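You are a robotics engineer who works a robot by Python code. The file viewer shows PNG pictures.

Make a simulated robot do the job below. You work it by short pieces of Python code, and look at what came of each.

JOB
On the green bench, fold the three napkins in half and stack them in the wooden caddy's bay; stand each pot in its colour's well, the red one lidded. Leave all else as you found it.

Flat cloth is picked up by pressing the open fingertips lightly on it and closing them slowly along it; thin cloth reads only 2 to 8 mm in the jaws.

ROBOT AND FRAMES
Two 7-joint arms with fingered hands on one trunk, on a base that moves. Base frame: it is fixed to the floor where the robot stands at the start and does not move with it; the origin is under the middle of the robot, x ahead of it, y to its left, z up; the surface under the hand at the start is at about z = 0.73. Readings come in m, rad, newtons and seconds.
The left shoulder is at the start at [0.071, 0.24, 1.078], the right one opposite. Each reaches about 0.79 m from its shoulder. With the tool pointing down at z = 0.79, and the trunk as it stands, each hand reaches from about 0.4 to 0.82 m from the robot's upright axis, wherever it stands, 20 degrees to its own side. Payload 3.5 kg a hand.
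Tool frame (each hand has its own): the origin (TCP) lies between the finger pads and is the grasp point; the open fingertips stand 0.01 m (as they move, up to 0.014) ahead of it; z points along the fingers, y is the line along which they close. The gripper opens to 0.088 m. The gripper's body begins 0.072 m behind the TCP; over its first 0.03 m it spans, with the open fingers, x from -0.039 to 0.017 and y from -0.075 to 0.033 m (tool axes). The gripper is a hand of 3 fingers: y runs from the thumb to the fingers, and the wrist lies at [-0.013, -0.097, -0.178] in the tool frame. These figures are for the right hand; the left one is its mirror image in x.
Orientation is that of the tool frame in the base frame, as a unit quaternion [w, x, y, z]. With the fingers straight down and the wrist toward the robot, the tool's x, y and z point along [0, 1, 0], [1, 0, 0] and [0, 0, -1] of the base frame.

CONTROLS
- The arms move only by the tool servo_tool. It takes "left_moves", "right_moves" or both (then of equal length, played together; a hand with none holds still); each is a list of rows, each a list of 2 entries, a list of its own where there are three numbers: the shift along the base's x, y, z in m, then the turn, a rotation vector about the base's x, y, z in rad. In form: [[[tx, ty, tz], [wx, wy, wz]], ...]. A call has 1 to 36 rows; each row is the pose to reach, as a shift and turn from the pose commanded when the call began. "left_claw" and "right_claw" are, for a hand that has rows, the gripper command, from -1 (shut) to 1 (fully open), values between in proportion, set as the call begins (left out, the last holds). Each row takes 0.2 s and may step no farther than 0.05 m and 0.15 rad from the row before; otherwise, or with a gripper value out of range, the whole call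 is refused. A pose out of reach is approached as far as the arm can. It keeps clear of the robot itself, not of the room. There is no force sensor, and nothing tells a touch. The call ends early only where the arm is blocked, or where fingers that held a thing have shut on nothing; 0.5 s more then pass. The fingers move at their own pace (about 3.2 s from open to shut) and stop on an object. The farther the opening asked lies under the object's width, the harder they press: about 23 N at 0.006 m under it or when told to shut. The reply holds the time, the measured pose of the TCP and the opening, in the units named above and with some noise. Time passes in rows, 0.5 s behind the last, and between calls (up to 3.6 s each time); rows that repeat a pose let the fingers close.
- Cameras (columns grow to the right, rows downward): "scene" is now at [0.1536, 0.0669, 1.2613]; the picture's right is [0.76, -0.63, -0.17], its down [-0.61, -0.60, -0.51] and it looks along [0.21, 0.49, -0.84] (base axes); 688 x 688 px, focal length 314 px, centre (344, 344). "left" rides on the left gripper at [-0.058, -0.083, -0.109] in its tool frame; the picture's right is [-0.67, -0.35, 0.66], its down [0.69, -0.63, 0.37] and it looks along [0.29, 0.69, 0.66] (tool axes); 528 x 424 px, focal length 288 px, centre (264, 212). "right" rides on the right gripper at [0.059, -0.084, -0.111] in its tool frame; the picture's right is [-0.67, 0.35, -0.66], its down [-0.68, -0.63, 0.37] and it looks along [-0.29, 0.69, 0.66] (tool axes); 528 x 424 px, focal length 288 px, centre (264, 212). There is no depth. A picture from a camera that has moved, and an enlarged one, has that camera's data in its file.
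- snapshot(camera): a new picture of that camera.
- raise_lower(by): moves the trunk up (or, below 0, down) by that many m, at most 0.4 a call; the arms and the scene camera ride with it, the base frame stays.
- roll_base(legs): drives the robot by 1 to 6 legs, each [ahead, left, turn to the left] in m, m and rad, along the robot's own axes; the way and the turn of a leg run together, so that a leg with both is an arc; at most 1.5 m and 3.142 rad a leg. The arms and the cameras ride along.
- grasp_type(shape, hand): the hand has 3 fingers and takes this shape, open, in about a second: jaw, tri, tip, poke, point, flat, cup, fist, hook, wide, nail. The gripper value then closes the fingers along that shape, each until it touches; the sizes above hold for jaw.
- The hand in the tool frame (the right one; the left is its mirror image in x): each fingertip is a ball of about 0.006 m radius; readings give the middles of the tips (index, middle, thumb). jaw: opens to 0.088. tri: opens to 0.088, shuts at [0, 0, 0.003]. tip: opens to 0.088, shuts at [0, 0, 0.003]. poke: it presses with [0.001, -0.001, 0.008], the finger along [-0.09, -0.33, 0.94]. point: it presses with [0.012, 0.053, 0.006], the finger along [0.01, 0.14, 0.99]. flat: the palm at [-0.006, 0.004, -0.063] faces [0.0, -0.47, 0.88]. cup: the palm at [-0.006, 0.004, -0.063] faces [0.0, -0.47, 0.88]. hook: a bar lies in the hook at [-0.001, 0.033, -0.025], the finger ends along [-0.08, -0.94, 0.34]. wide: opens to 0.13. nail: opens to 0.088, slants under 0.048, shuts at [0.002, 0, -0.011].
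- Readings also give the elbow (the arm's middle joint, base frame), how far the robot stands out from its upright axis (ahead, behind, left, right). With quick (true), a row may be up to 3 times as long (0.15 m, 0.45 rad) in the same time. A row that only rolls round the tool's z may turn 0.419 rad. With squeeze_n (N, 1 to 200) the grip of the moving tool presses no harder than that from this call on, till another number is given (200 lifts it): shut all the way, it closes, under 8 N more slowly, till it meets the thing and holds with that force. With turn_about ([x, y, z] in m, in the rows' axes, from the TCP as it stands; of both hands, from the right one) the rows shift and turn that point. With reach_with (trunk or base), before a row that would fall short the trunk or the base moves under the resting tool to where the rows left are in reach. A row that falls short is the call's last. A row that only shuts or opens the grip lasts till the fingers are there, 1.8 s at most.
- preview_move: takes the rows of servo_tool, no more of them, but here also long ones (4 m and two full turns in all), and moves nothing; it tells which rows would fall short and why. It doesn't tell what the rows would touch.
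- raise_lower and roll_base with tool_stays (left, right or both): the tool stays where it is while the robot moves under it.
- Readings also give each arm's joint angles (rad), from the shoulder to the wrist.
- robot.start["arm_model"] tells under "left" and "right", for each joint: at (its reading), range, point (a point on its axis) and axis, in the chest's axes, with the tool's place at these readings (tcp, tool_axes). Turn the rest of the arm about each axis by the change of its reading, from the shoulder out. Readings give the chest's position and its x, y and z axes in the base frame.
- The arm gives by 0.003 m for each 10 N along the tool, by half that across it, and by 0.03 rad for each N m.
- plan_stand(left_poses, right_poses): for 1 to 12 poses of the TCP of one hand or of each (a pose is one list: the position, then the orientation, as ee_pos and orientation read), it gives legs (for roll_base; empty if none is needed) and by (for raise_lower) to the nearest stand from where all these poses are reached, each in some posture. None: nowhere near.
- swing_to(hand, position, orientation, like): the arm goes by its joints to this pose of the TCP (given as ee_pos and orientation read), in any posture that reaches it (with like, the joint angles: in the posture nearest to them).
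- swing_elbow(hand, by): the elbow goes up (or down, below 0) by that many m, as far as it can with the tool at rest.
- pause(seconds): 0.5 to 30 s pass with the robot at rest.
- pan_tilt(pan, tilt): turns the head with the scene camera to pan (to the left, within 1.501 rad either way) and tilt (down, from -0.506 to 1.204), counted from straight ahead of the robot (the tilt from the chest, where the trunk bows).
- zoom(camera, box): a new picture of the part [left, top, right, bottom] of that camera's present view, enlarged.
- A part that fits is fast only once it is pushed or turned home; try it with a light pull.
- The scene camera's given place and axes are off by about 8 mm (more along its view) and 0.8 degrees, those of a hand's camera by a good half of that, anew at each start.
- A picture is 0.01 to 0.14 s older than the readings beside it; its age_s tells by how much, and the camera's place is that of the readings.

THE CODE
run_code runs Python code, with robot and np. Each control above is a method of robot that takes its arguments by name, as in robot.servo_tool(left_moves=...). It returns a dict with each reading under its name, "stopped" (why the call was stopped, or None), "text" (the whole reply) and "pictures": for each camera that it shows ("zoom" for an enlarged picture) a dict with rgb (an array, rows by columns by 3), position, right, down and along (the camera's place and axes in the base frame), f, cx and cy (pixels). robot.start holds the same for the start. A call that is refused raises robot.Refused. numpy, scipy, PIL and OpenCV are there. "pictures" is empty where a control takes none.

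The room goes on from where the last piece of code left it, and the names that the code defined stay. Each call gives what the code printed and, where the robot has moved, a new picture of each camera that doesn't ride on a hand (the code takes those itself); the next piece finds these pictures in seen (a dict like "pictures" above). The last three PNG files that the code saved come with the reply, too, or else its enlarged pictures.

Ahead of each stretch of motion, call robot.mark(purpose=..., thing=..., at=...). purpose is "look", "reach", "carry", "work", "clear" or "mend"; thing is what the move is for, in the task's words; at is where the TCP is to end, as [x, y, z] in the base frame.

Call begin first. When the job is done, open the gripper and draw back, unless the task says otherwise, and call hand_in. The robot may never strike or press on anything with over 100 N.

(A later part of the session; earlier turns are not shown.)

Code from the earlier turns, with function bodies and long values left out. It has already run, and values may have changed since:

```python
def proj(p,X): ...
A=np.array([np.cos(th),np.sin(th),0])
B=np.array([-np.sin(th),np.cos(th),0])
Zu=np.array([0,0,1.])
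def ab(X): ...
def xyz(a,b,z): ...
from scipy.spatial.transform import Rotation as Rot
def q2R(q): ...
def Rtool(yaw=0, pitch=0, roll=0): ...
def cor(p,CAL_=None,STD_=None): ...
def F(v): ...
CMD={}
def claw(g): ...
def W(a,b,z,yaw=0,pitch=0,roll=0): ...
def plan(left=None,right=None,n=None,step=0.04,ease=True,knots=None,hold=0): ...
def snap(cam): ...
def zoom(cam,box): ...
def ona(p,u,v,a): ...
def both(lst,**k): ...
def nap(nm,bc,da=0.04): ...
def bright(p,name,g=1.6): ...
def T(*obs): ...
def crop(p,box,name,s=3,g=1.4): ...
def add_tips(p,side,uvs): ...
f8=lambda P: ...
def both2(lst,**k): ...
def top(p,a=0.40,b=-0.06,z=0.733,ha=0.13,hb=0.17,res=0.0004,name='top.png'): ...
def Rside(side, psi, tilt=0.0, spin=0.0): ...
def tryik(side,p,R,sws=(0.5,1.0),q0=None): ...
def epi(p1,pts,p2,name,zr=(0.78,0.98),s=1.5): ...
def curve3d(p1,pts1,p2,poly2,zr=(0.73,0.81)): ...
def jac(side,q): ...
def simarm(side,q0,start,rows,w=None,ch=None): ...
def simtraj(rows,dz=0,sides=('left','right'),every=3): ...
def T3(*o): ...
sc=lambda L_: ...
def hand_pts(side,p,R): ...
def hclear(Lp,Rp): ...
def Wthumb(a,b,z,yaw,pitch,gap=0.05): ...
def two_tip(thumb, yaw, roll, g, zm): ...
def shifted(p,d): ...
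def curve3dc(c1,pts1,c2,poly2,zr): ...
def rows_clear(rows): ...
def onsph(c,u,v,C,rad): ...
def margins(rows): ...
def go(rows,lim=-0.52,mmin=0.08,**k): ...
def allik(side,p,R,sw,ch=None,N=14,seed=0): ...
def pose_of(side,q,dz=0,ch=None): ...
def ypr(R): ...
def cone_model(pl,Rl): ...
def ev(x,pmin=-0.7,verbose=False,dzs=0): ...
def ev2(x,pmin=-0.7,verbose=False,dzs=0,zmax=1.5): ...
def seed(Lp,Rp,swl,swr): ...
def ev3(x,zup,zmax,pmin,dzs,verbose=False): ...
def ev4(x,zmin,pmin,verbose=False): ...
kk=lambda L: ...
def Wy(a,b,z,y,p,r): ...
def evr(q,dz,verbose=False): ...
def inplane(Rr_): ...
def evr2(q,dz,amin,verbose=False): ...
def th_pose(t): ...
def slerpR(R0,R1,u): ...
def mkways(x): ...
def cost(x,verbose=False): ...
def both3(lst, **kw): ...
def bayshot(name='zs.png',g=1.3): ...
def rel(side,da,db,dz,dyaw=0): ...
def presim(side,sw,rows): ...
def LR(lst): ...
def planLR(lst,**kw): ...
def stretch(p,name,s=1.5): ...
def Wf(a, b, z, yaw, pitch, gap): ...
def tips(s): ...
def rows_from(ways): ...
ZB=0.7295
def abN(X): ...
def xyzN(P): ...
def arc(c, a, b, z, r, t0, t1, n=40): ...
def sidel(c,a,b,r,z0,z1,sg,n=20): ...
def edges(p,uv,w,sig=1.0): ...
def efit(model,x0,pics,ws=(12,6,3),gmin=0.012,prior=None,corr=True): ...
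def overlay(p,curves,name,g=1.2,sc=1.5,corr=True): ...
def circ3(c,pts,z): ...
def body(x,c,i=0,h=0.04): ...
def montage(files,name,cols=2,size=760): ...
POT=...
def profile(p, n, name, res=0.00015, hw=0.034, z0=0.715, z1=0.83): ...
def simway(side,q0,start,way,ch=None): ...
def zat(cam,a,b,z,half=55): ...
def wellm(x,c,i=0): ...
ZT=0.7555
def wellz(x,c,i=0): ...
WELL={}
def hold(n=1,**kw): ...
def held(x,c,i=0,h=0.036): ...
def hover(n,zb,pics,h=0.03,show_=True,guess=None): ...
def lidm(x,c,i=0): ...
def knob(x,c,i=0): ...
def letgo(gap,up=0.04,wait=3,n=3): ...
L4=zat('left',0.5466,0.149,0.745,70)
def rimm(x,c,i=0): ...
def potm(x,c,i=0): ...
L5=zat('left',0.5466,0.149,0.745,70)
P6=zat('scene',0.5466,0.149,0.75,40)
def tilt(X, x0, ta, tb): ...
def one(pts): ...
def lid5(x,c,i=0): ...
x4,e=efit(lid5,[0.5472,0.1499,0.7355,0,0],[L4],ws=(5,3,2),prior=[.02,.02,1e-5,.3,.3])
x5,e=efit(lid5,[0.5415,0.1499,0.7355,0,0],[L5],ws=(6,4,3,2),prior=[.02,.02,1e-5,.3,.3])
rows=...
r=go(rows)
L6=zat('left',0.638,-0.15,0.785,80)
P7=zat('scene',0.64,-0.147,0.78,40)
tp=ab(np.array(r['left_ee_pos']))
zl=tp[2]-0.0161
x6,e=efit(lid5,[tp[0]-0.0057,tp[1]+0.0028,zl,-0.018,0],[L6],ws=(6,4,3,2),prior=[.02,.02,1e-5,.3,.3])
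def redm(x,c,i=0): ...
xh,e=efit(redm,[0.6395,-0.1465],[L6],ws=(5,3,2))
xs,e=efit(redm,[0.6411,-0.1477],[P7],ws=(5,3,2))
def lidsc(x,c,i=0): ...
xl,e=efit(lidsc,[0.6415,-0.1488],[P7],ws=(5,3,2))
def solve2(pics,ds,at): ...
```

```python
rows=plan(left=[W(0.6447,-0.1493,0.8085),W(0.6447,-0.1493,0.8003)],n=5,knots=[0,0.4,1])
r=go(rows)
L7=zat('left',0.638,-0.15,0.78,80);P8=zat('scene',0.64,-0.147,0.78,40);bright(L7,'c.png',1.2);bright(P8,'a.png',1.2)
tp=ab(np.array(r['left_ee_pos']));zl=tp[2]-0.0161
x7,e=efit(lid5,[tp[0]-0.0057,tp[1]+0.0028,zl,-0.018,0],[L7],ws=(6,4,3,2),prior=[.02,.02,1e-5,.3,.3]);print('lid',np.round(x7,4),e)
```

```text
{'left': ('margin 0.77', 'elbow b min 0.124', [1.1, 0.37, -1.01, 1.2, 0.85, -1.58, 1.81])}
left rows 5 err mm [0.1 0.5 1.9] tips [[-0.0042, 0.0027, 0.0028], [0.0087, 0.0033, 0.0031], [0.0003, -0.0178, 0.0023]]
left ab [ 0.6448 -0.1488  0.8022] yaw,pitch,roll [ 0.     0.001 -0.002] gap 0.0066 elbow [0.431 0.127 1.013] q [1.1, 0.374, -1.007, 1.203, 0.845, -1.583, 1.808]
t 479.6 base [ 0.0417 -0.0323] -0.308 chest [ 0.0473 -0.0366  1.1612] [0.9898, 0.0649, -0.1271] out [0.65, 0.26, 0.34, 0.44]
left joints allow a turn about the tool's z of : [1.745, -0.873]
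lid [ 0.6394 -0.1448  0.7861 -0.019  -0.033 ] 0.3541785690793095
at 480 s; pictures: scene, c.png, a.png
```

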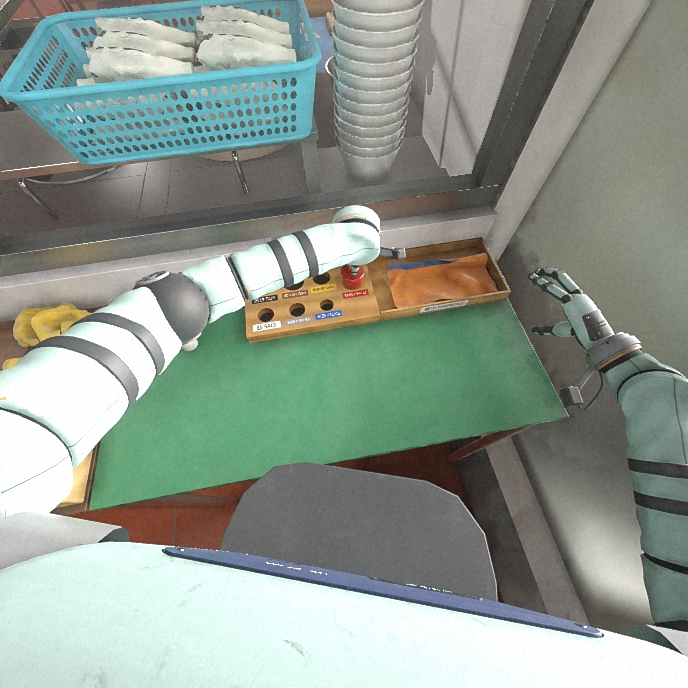

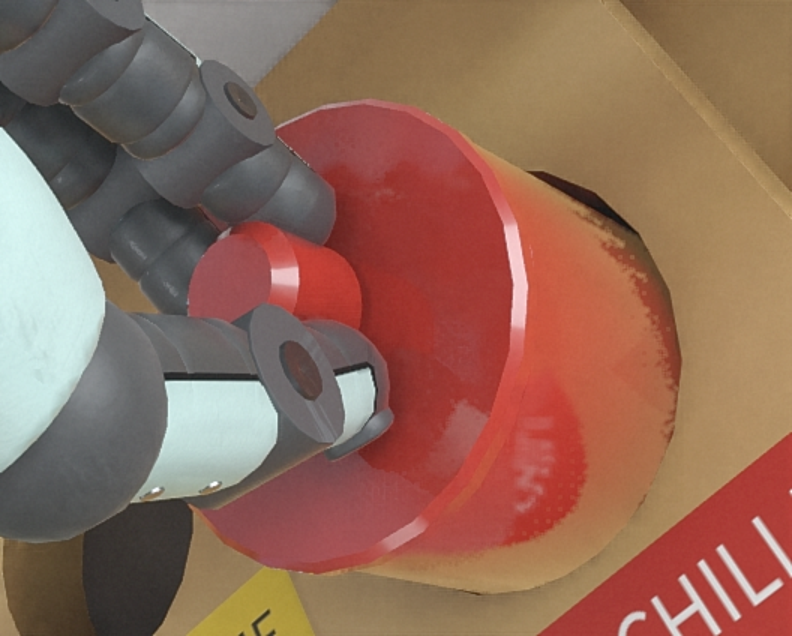

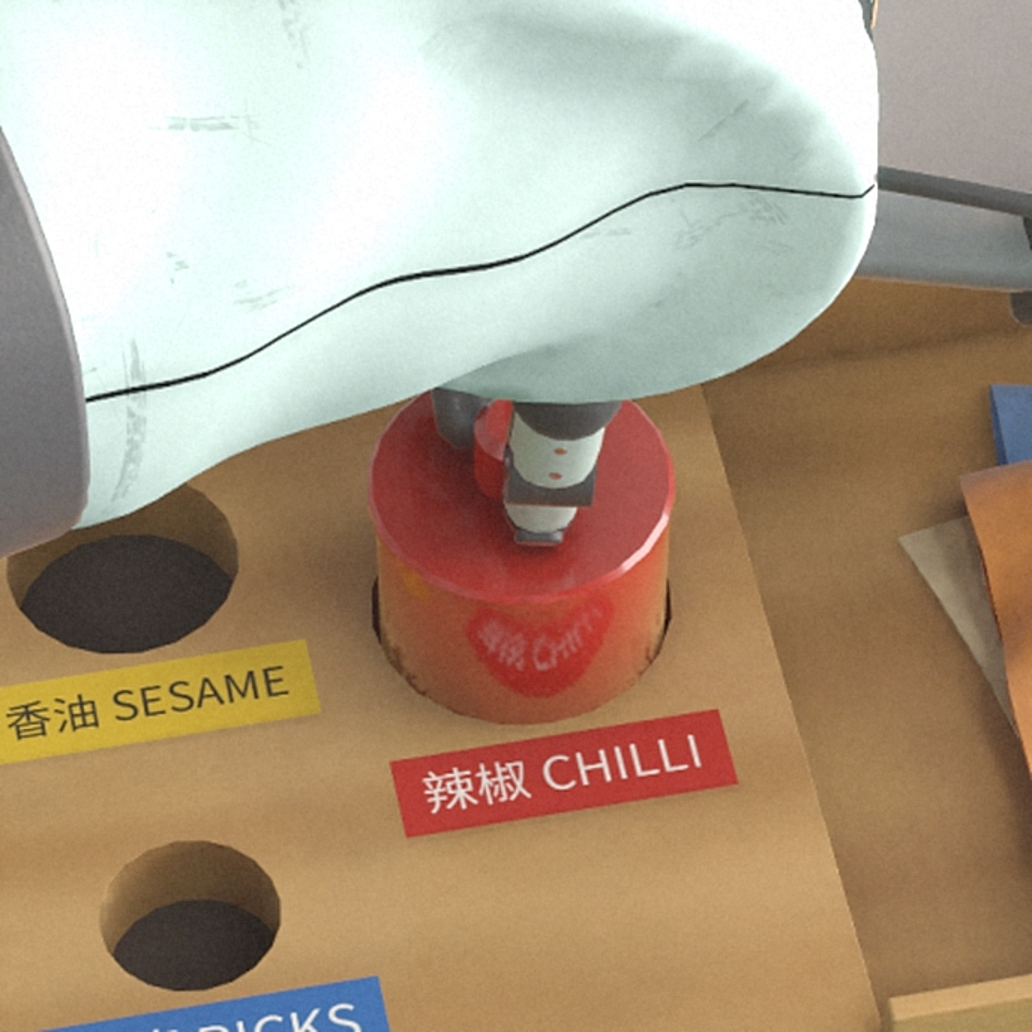

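```python
Rr=snap('right');u,v=proj(cor(Rr),xyz(0.64,-0.147,0.785));print(u,v,np.round(ab(np.array(Rr['position'])),3));bright(Rr,'a.png',1.2)
L8=zat('left',0.618,-0.160,0.785,44);bright(L8,'c.png',1.2)
```

```text
0.7970980148751323 125.78113563100361 [ 0.281 -0.4    0.9  ]
at 480 s; pictures: a.png, c.png
```

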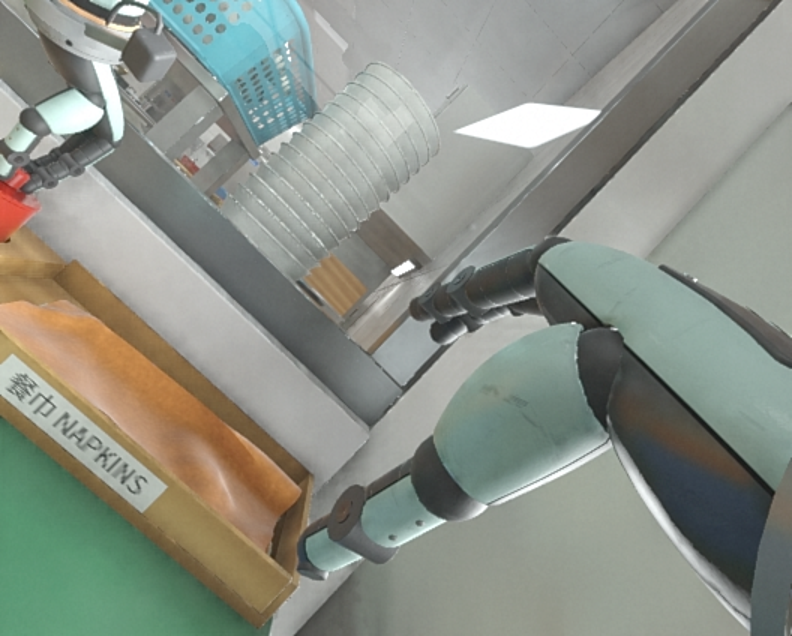

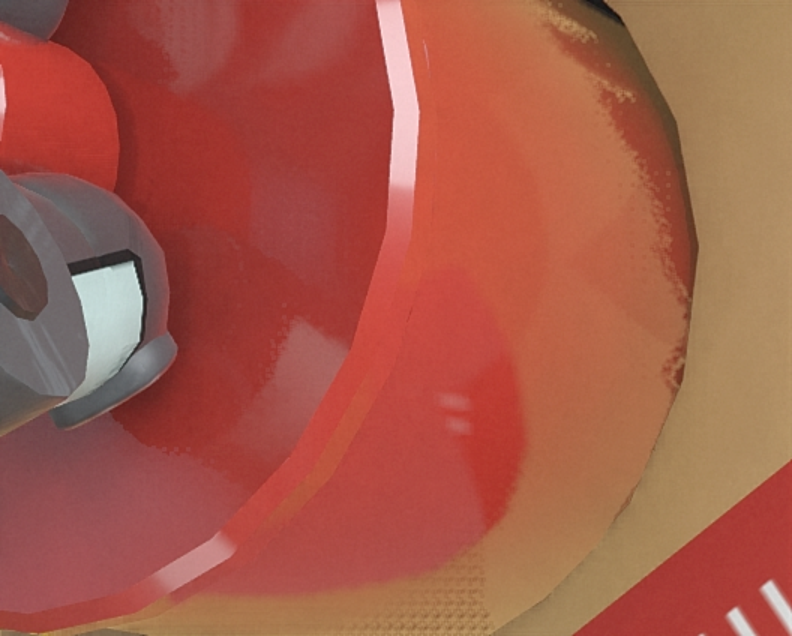

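```python
R8=zoom('right',[0,100,60,148]);bright(R8,'a.png',1.1)
```

```text
at 480 s; pictures: a.png
```

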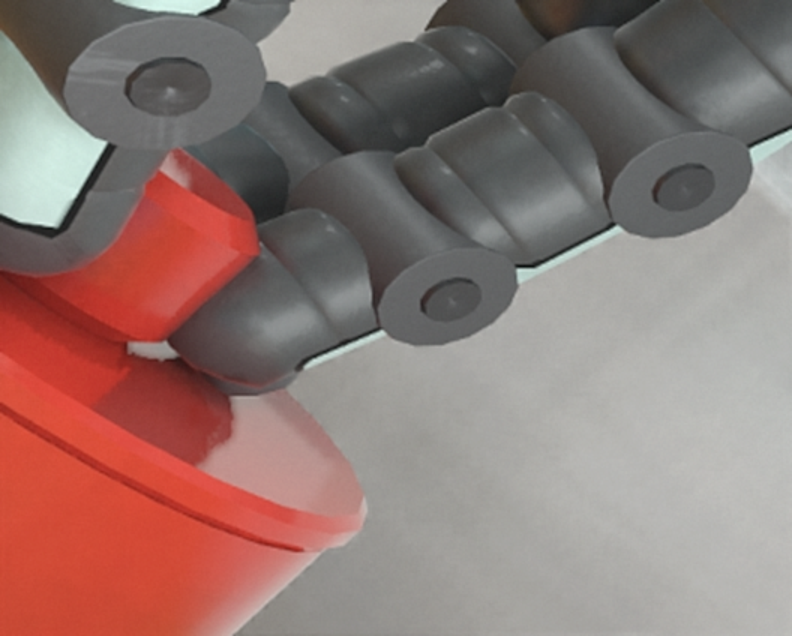

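```python
robot.mark(purpose='clear',thing='red lid',at=F(xyz(0.645,-0.149,0.83)))
rows={'left':[[[0,0,0.0012],[0,0,0]]]*3+[[[0,0,z],[0,0,0]] for z in (0.008,0.02)]}
r=go(rows,lc=claw(0.046),quiet=True)
POT['brown'][:2]=[0.6326,0.2236];POT['yellow'][:2]=[0.6321,0.2924]
a,b=POT['brown'][:2];tg=(a+0.0015,b-0.0025)
robot.mark(purpose='reach',thing='brown pot',at=F(xyz(*tg,0.7945)))
rows=plan(left=[W(0.643,-0.11,0.845),W(0.638,0.05,0.855),W(tg[0],tg[1]-0.012,0.835),W(*tg,0.815),W(*tg,0.7945)],step=0.042)
r=go(rows,quiet=True)
Lb0=zat('left',a,b,0.765,110)
r=hold(1,lc=-1,squeeze_n=8)
Lb1=zat('left',a,b,0.765,110);Pr=zat('scene',0.64,-0.147,0.78,40)
def bot5(n):
    r_=POT[n][2]
    def m(x,c,i=0):
        a,b,z,ta,tb=x
        if n in('brown','black','yellow'): L_=[arc(c,a,b,z+0.0003,r_,-70,70,36),sidel(c,a,b,r_,z+0.004,z+0.042,1,16),sidel(c,a,b,r_,z+0.004,z+0.042,-1,16)]
        else: L_=[arc(c,a,b,z+0.0003,r_,-70,70,36),sidel(c,a,b,r_,z+0.004,z+0.045,1,16),sidel(c,a,b,r_,z+0.004,z+0.045,-1,16)]
        return [tilt(X,(a,b,z),ta,tb) for X in L_]
    return m
overlay(Lb0,bot5('brown')([a,b,ZB,0,0],cor(Lb0)),'a.png');overlay(Lb1,bot5('brown')([a,b,ZB,0,0],cor(Lb1)),'c.png');bright(Pr,'b.png',1.2)
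```

```text
{'left': ('margin 0.78', 'elbow b min 0.125', [1.12, 0.39, -0.98, 1.25, 0.89, -1.65, 1.82])}
left joints allow a turn about the tool's z of : [1.92, -0.873]
{'left': ('margin 0.63', 'elbow b min 0.143', [0.45, 1.29, -0.7, 1.77, 0.9, -1.03, 1.41])}
left joints allow a turn about the tool's z of : [0.524, -1.396]
left rows 1 err mm [-0.5  0.5  0.4] tips [[-0.0051, 0.0113, 0.003], [0.0085, 0.0126, 0.0032], [-0.0008, -0.0197, 0.0021]]
left ab [0.6336 0.2216 0.7949] yaw,pitch,roll [-0.003  0.003 -0.001] gap 0.0176 elbow [0.335 0.415 1.077] q [0.473, 1.309, -0.738, 1.773, 0.888, -1.019, 1.433]
t 487.3 base [ 0.0417 -0.0323] -0.308 chest [ 0.0476 -0.0351  1.1605] [0.9897, 0.0647, -0.1276] out [0.54, 0.26, 0.58, 0.44]
left joints allow a turn about the tool's z of : [0.524, -1.396]
at 487 s; pictures: scene, a.png, c.png, b.png
```

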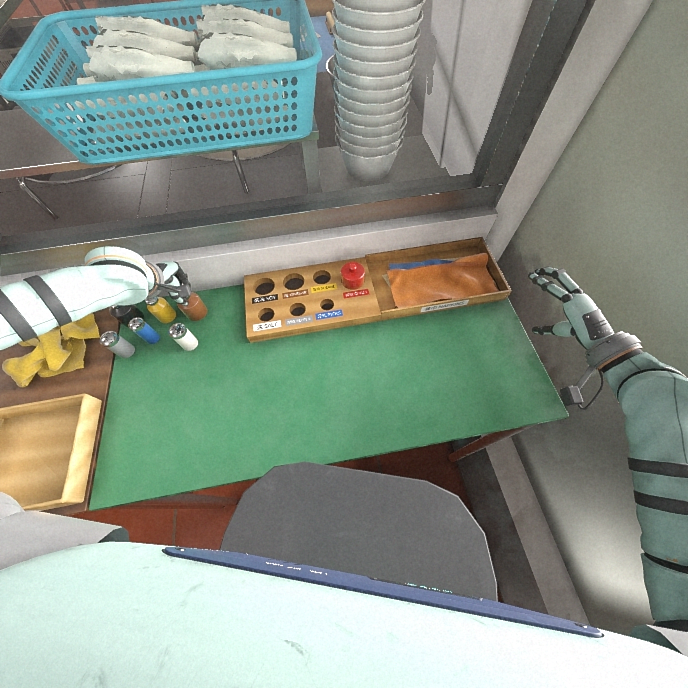

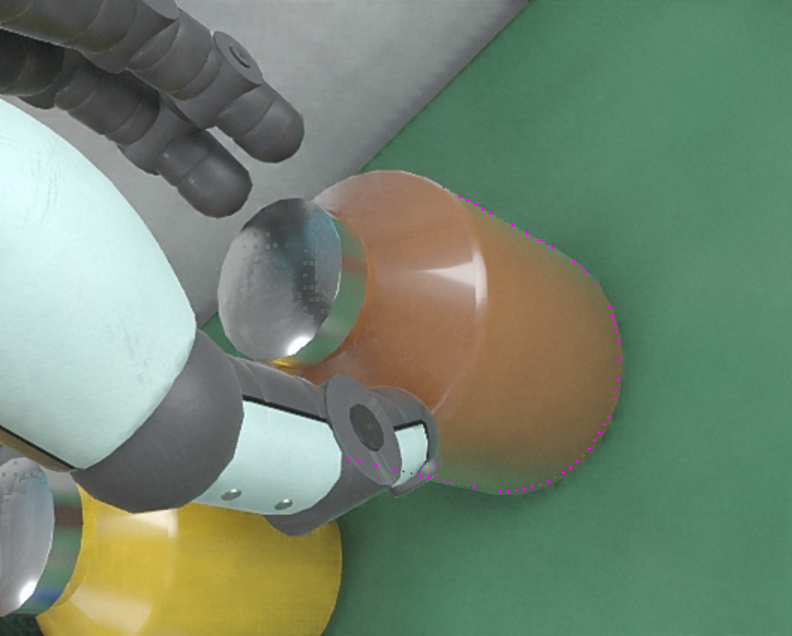

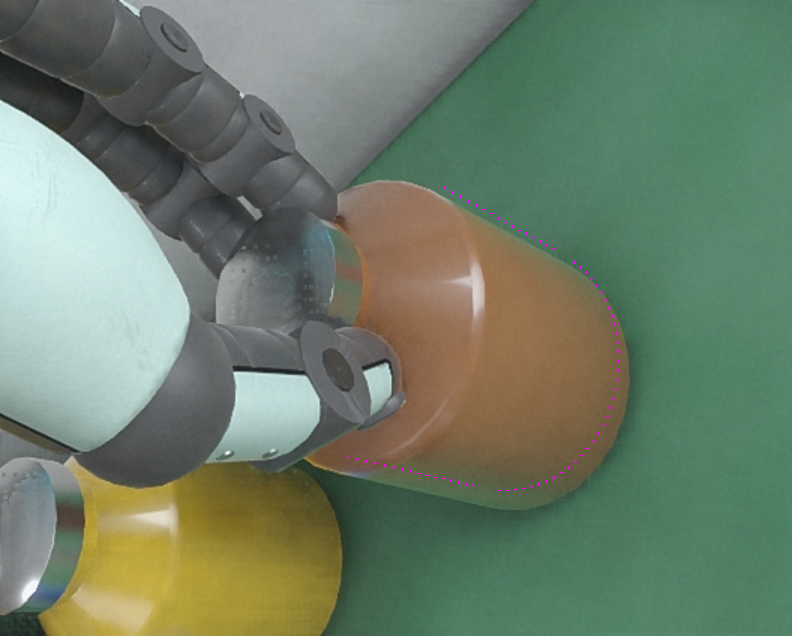

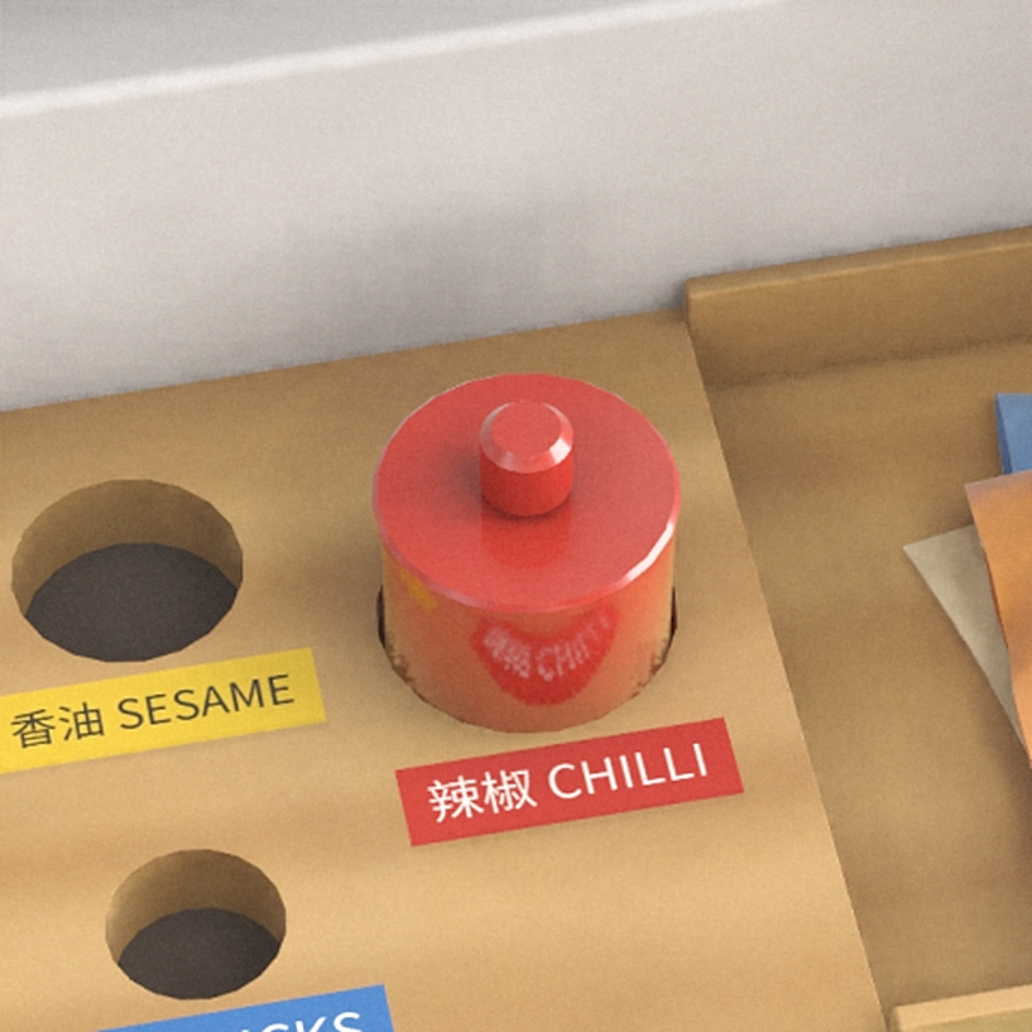

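```python
def pose5(n):
    r_=POT[n][2]
    def m(x,c,i=0):
        a,b,z,ta,tb=x
        if n in('brown','black','yellow'): L_=[arc(c,a,b,z+0.0003,r_,-70,70,36),sidel(c,a,b,r_,z+0.004,z+0.042,1,16),sidel(c,a,b,r_,z+0.004,z+0.042,-1,16),arc(c,a,b,z+0.045,r_,85,125,12),arc(c,a,b,z+0.0665,0.0123,0,70,10),arc(c,a,b,z+0.060,0.0123,0,70,10)]
        else:
            H=0.064 if n=='blue' else 0.060
            L_=[arc(c,a,b,z+0.0003,r_,-70,70,36),sidel(c,a,b,r_,z+0.004,z+0.045,1,16),sidel(c,a,b,r_,z+0.004,z+0.045,-1,16),arc(c,a,b,z+H,r_,0,80,14),arc(c,a,b,z+H-0.0083,r_,0,80,14)]
        return [tilt(X,(a,b,z),ta,tb) for X in L_]
    return m
def fit5(n,x0,pics,ws=(10,6,3,2),zfix=True):
    x_,e=efit(pose5(n),x0,pics,ws=ws,prior=[.02,.02,1e-5 if zfix else .003,.2,.2]);return x_,e
def inhand(x,p):
    st=p['st'];P=np.array(st['left_ee_pos']);Rm=q2R(st['left_orientation']);ax=Rot.from_rotvec(x[3]*B-x[4]*A).as_matrix()@Zu
    return Rm.T@(xyz(*x[:3])-P),Rm.T@ax
x0,e=fit5('brown',[a,b,ZB,0,0],[Lb0]);print('before',np.round(x0,4),e)
x1,e=fit5('brown',[a-0.003,b,ZB,0,0],[Lb1]);print('held',np.round(x1,4),e,inhand(x1,Lb1))
Pb1=zat('scene',a,b,0.76,40);xs,e=fit5('brown',[a-0.003,b,ZB,0,0],[Pb1]);print('scene',np.round(xs,4),e)
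overlay(Lb1,pose5('brown')(x1,cor(Lb1)),'c.png');overlay(Pb1,pose5('brown')(xs,cor(Pb1)),'a.png')
```

```text
before [0.6317 0.2233 0.7295 0.0176 0.0037] 0.22996451790463188
held [0.6284 0.2234 0.7295 0.0554 0.0239] 0.2621428654356995 (array([ 0.0019, -0.0053,  0.0654]), array([ 0.0235,  0.0581, -0.998 ]))
scene [0.6299 0.2238 0.7295 0.0395 0.0205] 0.04771276704132511
at 487 s; pictures: c.png, a.png
```

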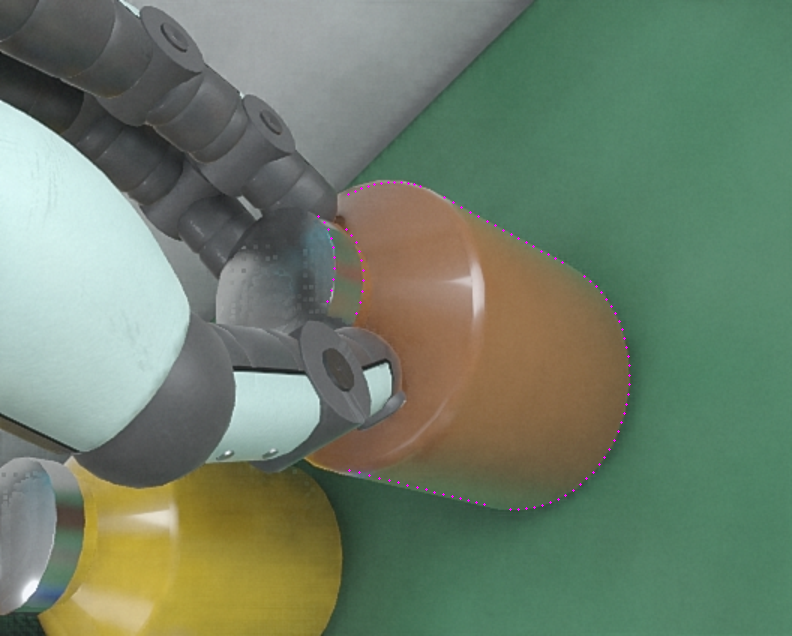

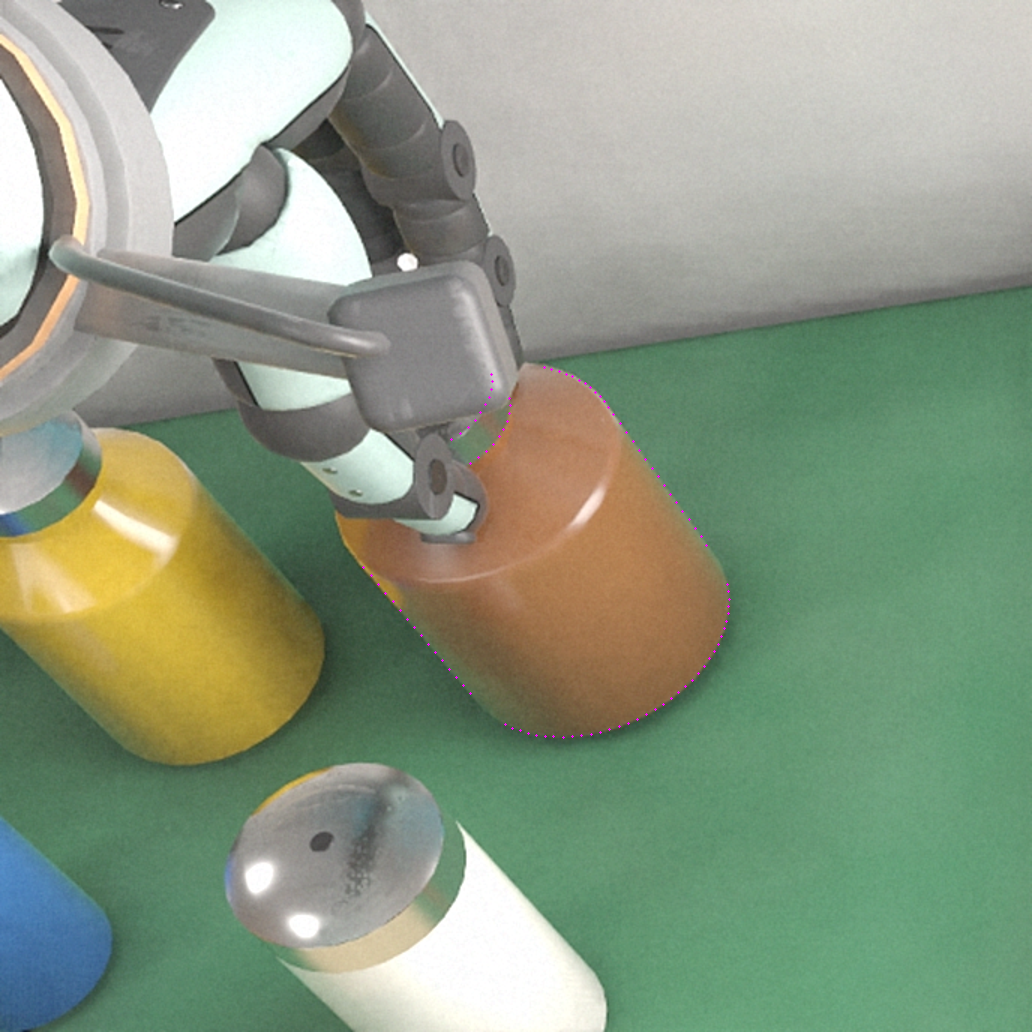

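```python
def toolfor(pb,ax,a,b,z,yaw=0):
    R0=Rtool(yaw,0);v=R0@ax;w=np.cross(v,Zu);Rm=Rot.from_rotvec(w/np.linalg.norm(w)*np.arcsin(np.linalg.norm(w))).as_matrix()@R0
    return (xyz(a,b,z)-Rm@pb,Rm)
pb,ax=inhand([0.6288,0.2233,0.7305,0.039,0.020],Lb1);print(pb,ax)
n='brown';wa,wb=WELL[n][:2]
robot.mark(purpose='carry',thing='brown pot',at=F(toolfor(pb,ax,wa,wb,0.7376)[0]))
way=[rel('left',0,-0.002,0.025),toolfor(pb,ax,0.638,0.17,0.783),toolfor(pb,ax,0.655,0.06,0.79),toolfor(pb,ax,wa,wb+0.008,0.775),toolfor(pb,ax,wa,wb,0.7605)]
rows=plan(left=way,step=0.034);r=go(rows)
def hov(n,z=0.7605,x0=None):
    wa,wb,wr=WELL[n];Lh=zat('left',wa,wb,z+0.03,110);Ph=zat('scene',wa,wb,z+0.015,40);out=[]
    def wm(x,c,i=0): return [arc(c,x[0],x[1],ZT,wr,-70,70,40)]
    for p,nm in((Lh,'c.png'),(Ph,'a.png')):
        xp,e=fit5(n,[wa,wb,z,0,0] if x0 is None else x0,[p],ws=(6,4,3,2));xw,e2=efit(wm,[wa,wb],[p],ws=(4,3,2))
        print(p['cam'],'pot',np.round(xp,4),round(e,2),'well',np.round(xw,4),round(e2,2),'well-pot mm',np.round((xw-xp[:2])*1000,2));out.append((xp,xw))
        overlay(p,pose5(n)(xp,cor(p))+wm(xw,cor(p)),nm)
    d=solve2([Lh,Ph],[o[1]-o[0][:2] for o in out],[wa,wb,z]);print('joint',np.round(d*1000,2));return d,out,(Lh,Ph)
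d,out,pp=hov(n)
```

```text
[ 0.0017 -0.005   0.0644] [ 0.0196  0.0417 -0.9989]
{'left': ('margin 0.63', 'elbow b min 0.252', [0.92, 0.75, -0.89, 1.58, 0.89, -1.6, 1.73])}
left rows 11 err mm [-0.2  0.4  0.3] tips [[-0.0051, 0.0113, 0.003], [0.0085, 0.0126, 0.0032], [-0.0008, -0.0197, 0.0021]]
left ab [ 0.6631 -0.0123  0.8253] yaw,pitch,roll [-0.001  0.044  0.018] gap 0.0174 elbow [0.424 0.253 1.015] q [0.911, 0.747, -0.885, 1.592, 0.88, -1.6, 1.728]
t 490.7 base [ 0.0417 -0.0323] -0.308 chest [ 0.0485 -0.0361  1.1602] [0.9895, 0.0648, -0.1288] out [0.63, 0.26, 0.46, 0.44]
left joints allow a turn about the tool's z of : [2.269, -1.571]
left pot [ 0.6593 -0.0123  0.7605  0.0306  0.0581] 0.27 well [ 0.6601 -0.0096] 0.24 well-pot mm [0.85 2.75]
scene pot [ 0.6611 -0.0128  0.7605  0.0114  0.0527] 0.25 well [ 0.6609 -0.0097] 0.23 well-pot mm [-0.16  3.07]
joint [0.64 3.02 0.43]
at 491 s; pictures: scene, c.png, a.png
```

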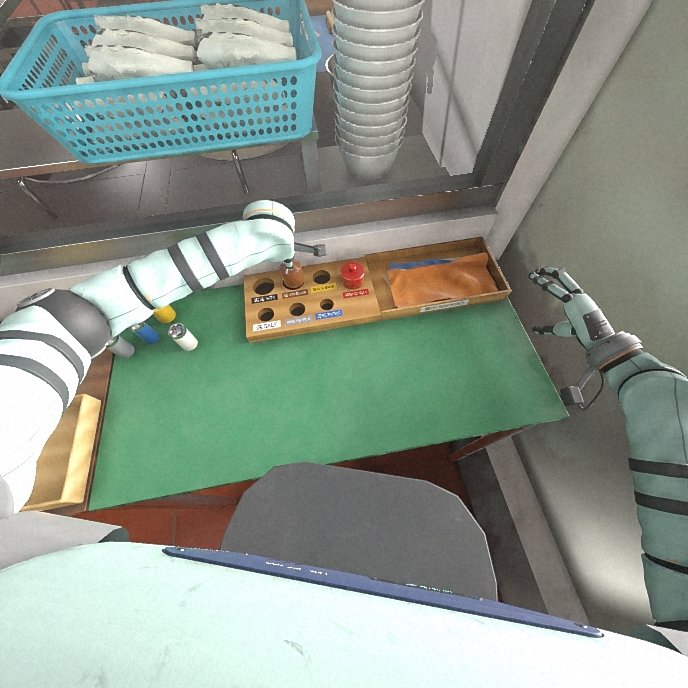

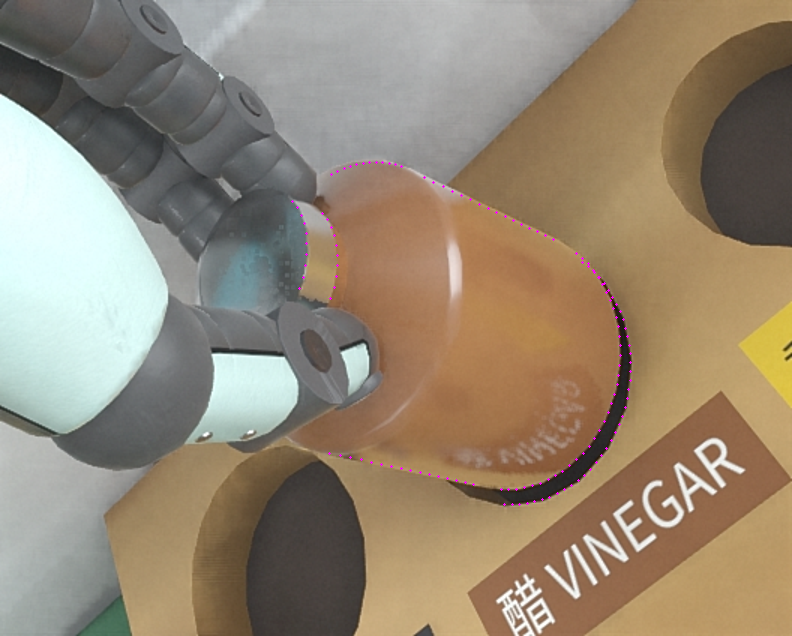

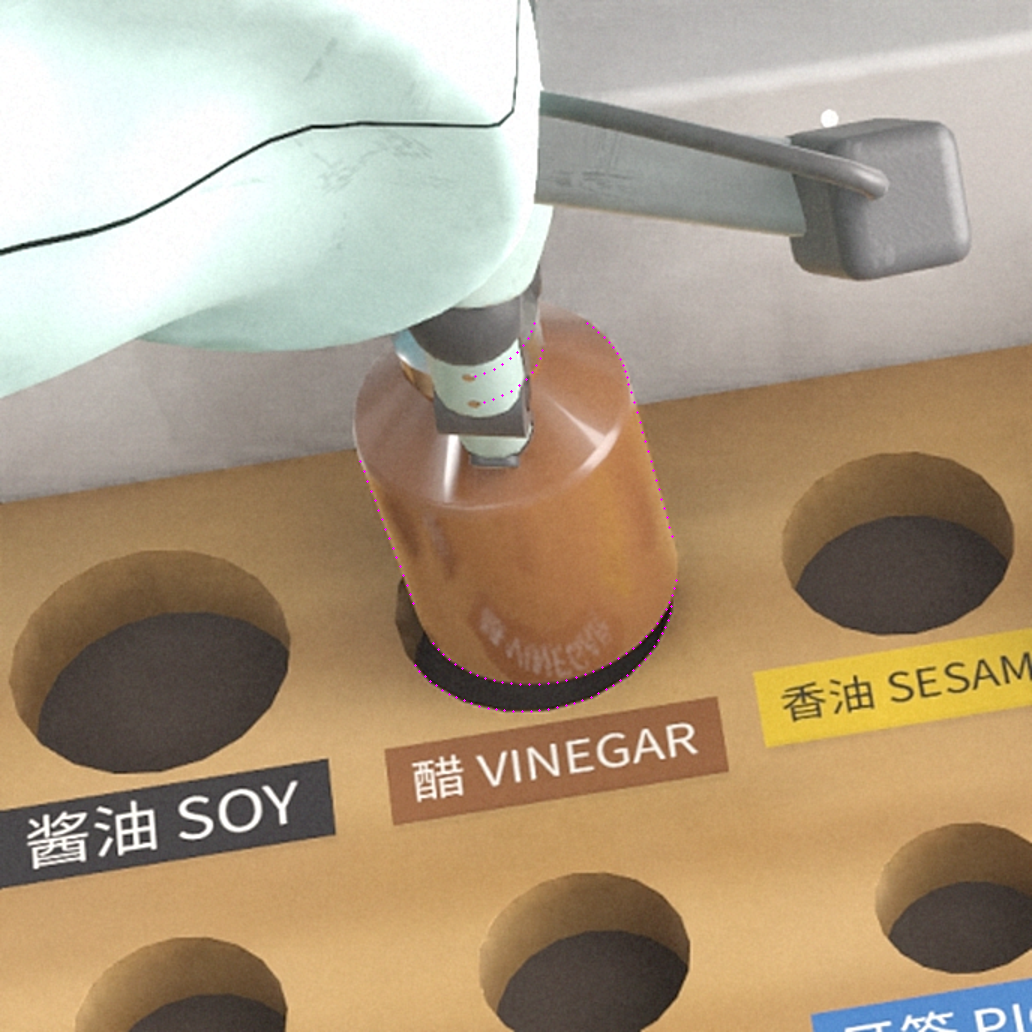

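```python
def insert(n,d,ta,tb,z=0.7605,zf=0.7376,nrows=8,extra=0.0):
    wa,wb=WELL[n][:2];p0,R0=CMD['left'];base=xyz(wa-d[0],wb-d[1],z);Rm=Rot.from_rotvec(-(ta*B-tb*A)).as_matrix()
    def at(dz): return (base+xyz(d[0],d[1],dz)+Rm@(p0-base),Rm@R0)
    rows=plan(left=[at(-0.001),at(-0.004),at(zf-z-d[2]-extra)],n=nrows,knots=[0,0.27,0.45,1])
    r=go(rows);Li=zat('left',wa,wb,0.775,110);Pi=zat('scene',wa,wb,0.77,40);bright(Li,'c.png',1.2);bright(Pi,'a.png',1.2);return r,Li,Pi
r,Li,Pi=insert('brown',d,0.012,0.053)
```

```text
{'left': ('margin 0.93', 'elbow b min 0.240', [0.91, 0.7, -0.93, 1.53, 0.82, -1.59, 1.73])}
left rows 8 err mm [-0.9  0.3  0.7] tips [[-0.0051, 0.0113, 0.003], [0.009, 0.0128, 0.0029], [-0.0015, -0.0187, 0.002]]
left ab [ 0.6623 -0.0128  0.8023] yaw,pitch,roll [-0.004  0.058  0.071] gap 0.0172 elbow [0.422 0.242 1.005] q [0.904, 0.702, -0.923, 1.529, 0.812, -1.592, 1.728]
t 492.7 base [ 0.0417 -0.0323] -0.308 chest [ 0.0473 -0.0363  1.1602] [0.9897, 0.0649, -0.1279] out [0.63, 0.26, 0.45, 0.44]
left joints allow a turn about the tool's z of : [2.094, -1.571]
at 493 s; pictures: scene, c.png, a.png
```

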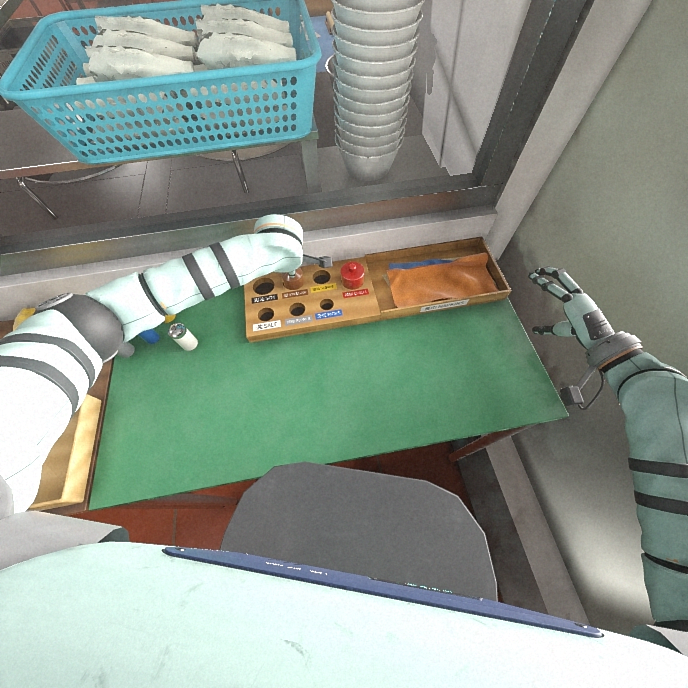

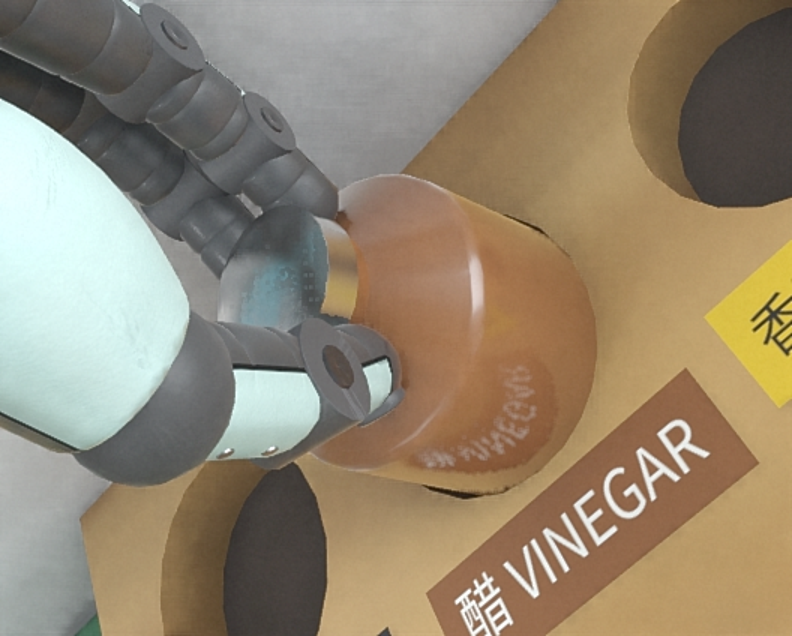

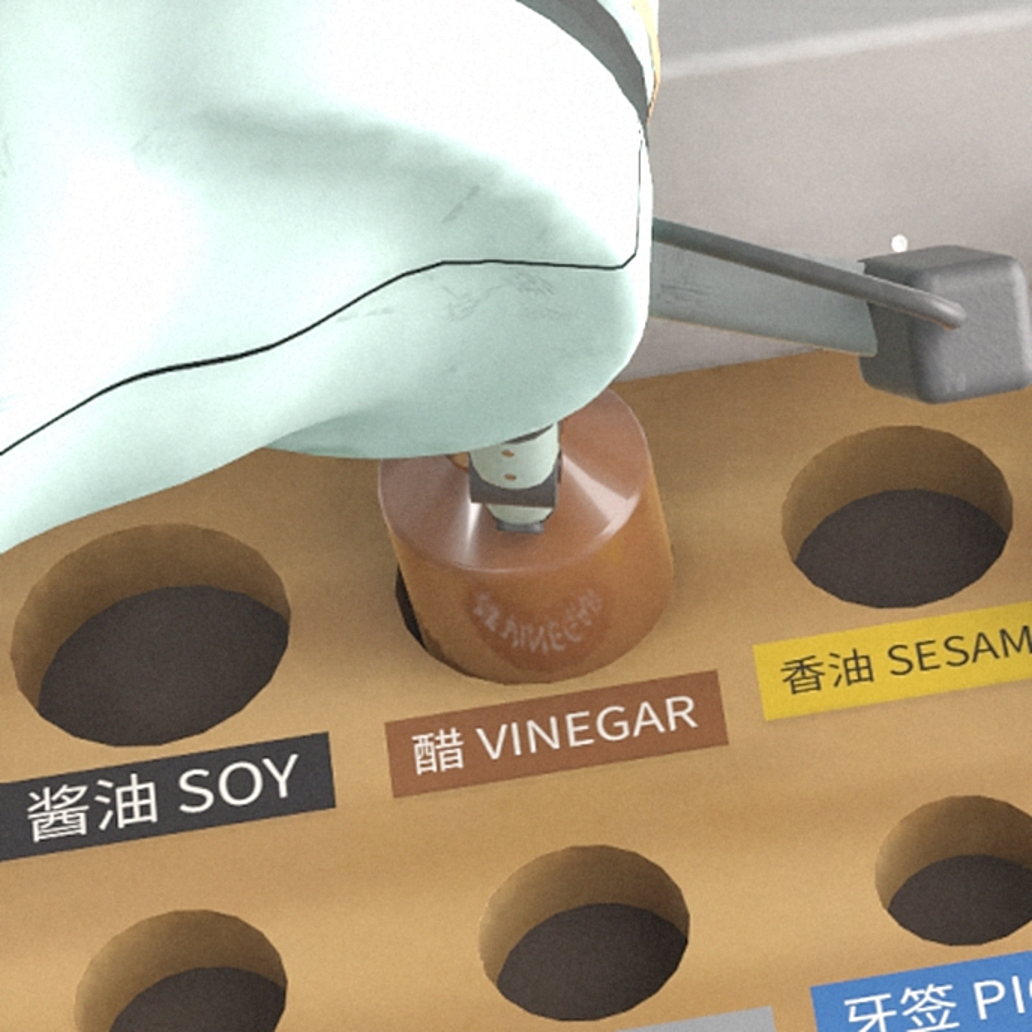

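```python
def release(thing,gap,up=0.02,wait=3):
    robot.mark(purpose='clear',thing=thing,at=F(CMD['left'][0]+[0,0,up]))
    rows={'left':[[[0,0,0.0005],[0,0,0]]]*wait+[[[0,0,z],[0,0,0]] for z in (0.4*up,up)]}
    return go(rows,lc=claw(gap),quiet=True)
def pick(n,z,yaw=0,dy=0.0015,dx=0.002,zt=0.86,sq=8,lc=None):
    a,b=POT[n][:2];Rm=Rtool(yaw,0);tg=ab(xyz(a,b,z)-Rm@[dx,-dy,0])[:2];p0=ab(CMD['left'][0]);dv=tg-p0[:2];u=dv/np.linalg.norm(dv)
    robot.mark(purpose='reach',thing=n+' pot',at=F(xyz(*tg,z)))
    way=[W(*(p0[:2]+0.035*u),zt-0.012,0.1*yaw),W(*(p0[:2]+0.5*dv),zt,0.6*yaw),W(*(tg-0.012*u),z+0.042,yaw),W(*tg,z+0.021,yaw),W(*tg,z,yaw)]
    r=go(plan(left=way,step=0.042),quiet=True,**({} if lc is None else {'lc':lc}))
    if r is None or r['stopped']: return None
    L0=zat('left',a,b,0.765,110);x0,e=fit5(n,[a,b,ZB,0,0],[L0]);print('before',np.round(x0,4),round(e,2));overlay(L0,pose5(n)(x0,cor(L0)),'b.png')
    if np.hypot(x0[0]-a,x0[1]-b)>0.003: print('not where expected');return None
    r=hold(1,lc=-1,squeeze_n=sq)
    L1=zat('left',a,b,0.765,110);Ps=zat('scene',a,b,0.76,40)
    x1,e=fit5(n,[a-0.003,b,ZB,0.02,0],[L1],ws=(14,10,6,3,2));print('held',np.round(x1,4),round(e,2));overlay(L1,pose5(n)(x1,cor(L1)),'c.png')
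    xs,e=fit5(n,[x1[0]+0.001,x1[1],ZB,x1[3]-x0[3],x1[4]-x0[4]],[Ps],ws=(6,3,2));print('scene',np.round(xs,4),round(e,2));overlay(Ps,pose5(n)(xs,cor(Ps)),'a.png')
    x=np.array([a,b,ZB,0,0])+x1-x0;lift=POT[n][2]*np.hypot(x[3],x[4]);x[2]+=lift;x[:2]-=lift*np.array([0.5,0.35])
    print('est',np.round(x,4));return inhand(x,L1),(x0,x1,xs)
release('brown pot',0.046)
H=pick('yellow',0.7945,yaw=0.22)
```

```text
{'left': ('margin 0.95', 'elbow b min 0.240', [0.92, 0.72, -0.9, 1.57, 0.87, -1.65, 1.73])}
left joints allow a turn about the tool's z of : [2.269, -1.571]
{'left': ('margin 0.64', 'elbow b min 0.260', [0.36, 1.38, -0.66, 1.73, 0.9, -1.02, 1.57])}
left joints allow a turn about the tool's z of : [0.524, -2.269]
before [0.6308 0.2919 0.7295 0.0167 0.0081] 0.21
left rows 1 err mm [-0.1  0.5 -0.1] tips [[-0.0057, 0.012, 0.0037], [0.0085, 0.0114, 0.0028], [0.0001, -0.0194, 0.0027]]
left ab [0.6339 0.2913 0.7944] yaw,pitch,roll [0.219 0.002 0.001] gap 0.0145 elbow [0.316 0.431 1.088] q [0.358, 1.367, -0.646, 1.721, 0.899, -1.033, 1.557]
t 501.1 base [ 0.0417 -0.0323] -0.308 chest [ 0.0475 -0.0347  1.1613] [0.9898, 0.0647, -0.1268] out [0.54, 0.26, 0.59, 0.44]
left joints allow a turn about the tool's z of : [0.524, -2.269]
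held [0.6275 0.2913 0.7295 0.06   0.0169] 0.26
scene [0.6293 0.2919 0.7295 0.0475 0.0076] 0.21
est [0.6284 0.2914 0.7304 0.0434 0.0088]
at 501 s; pictures: scene, b.png, c.png, a.png
```

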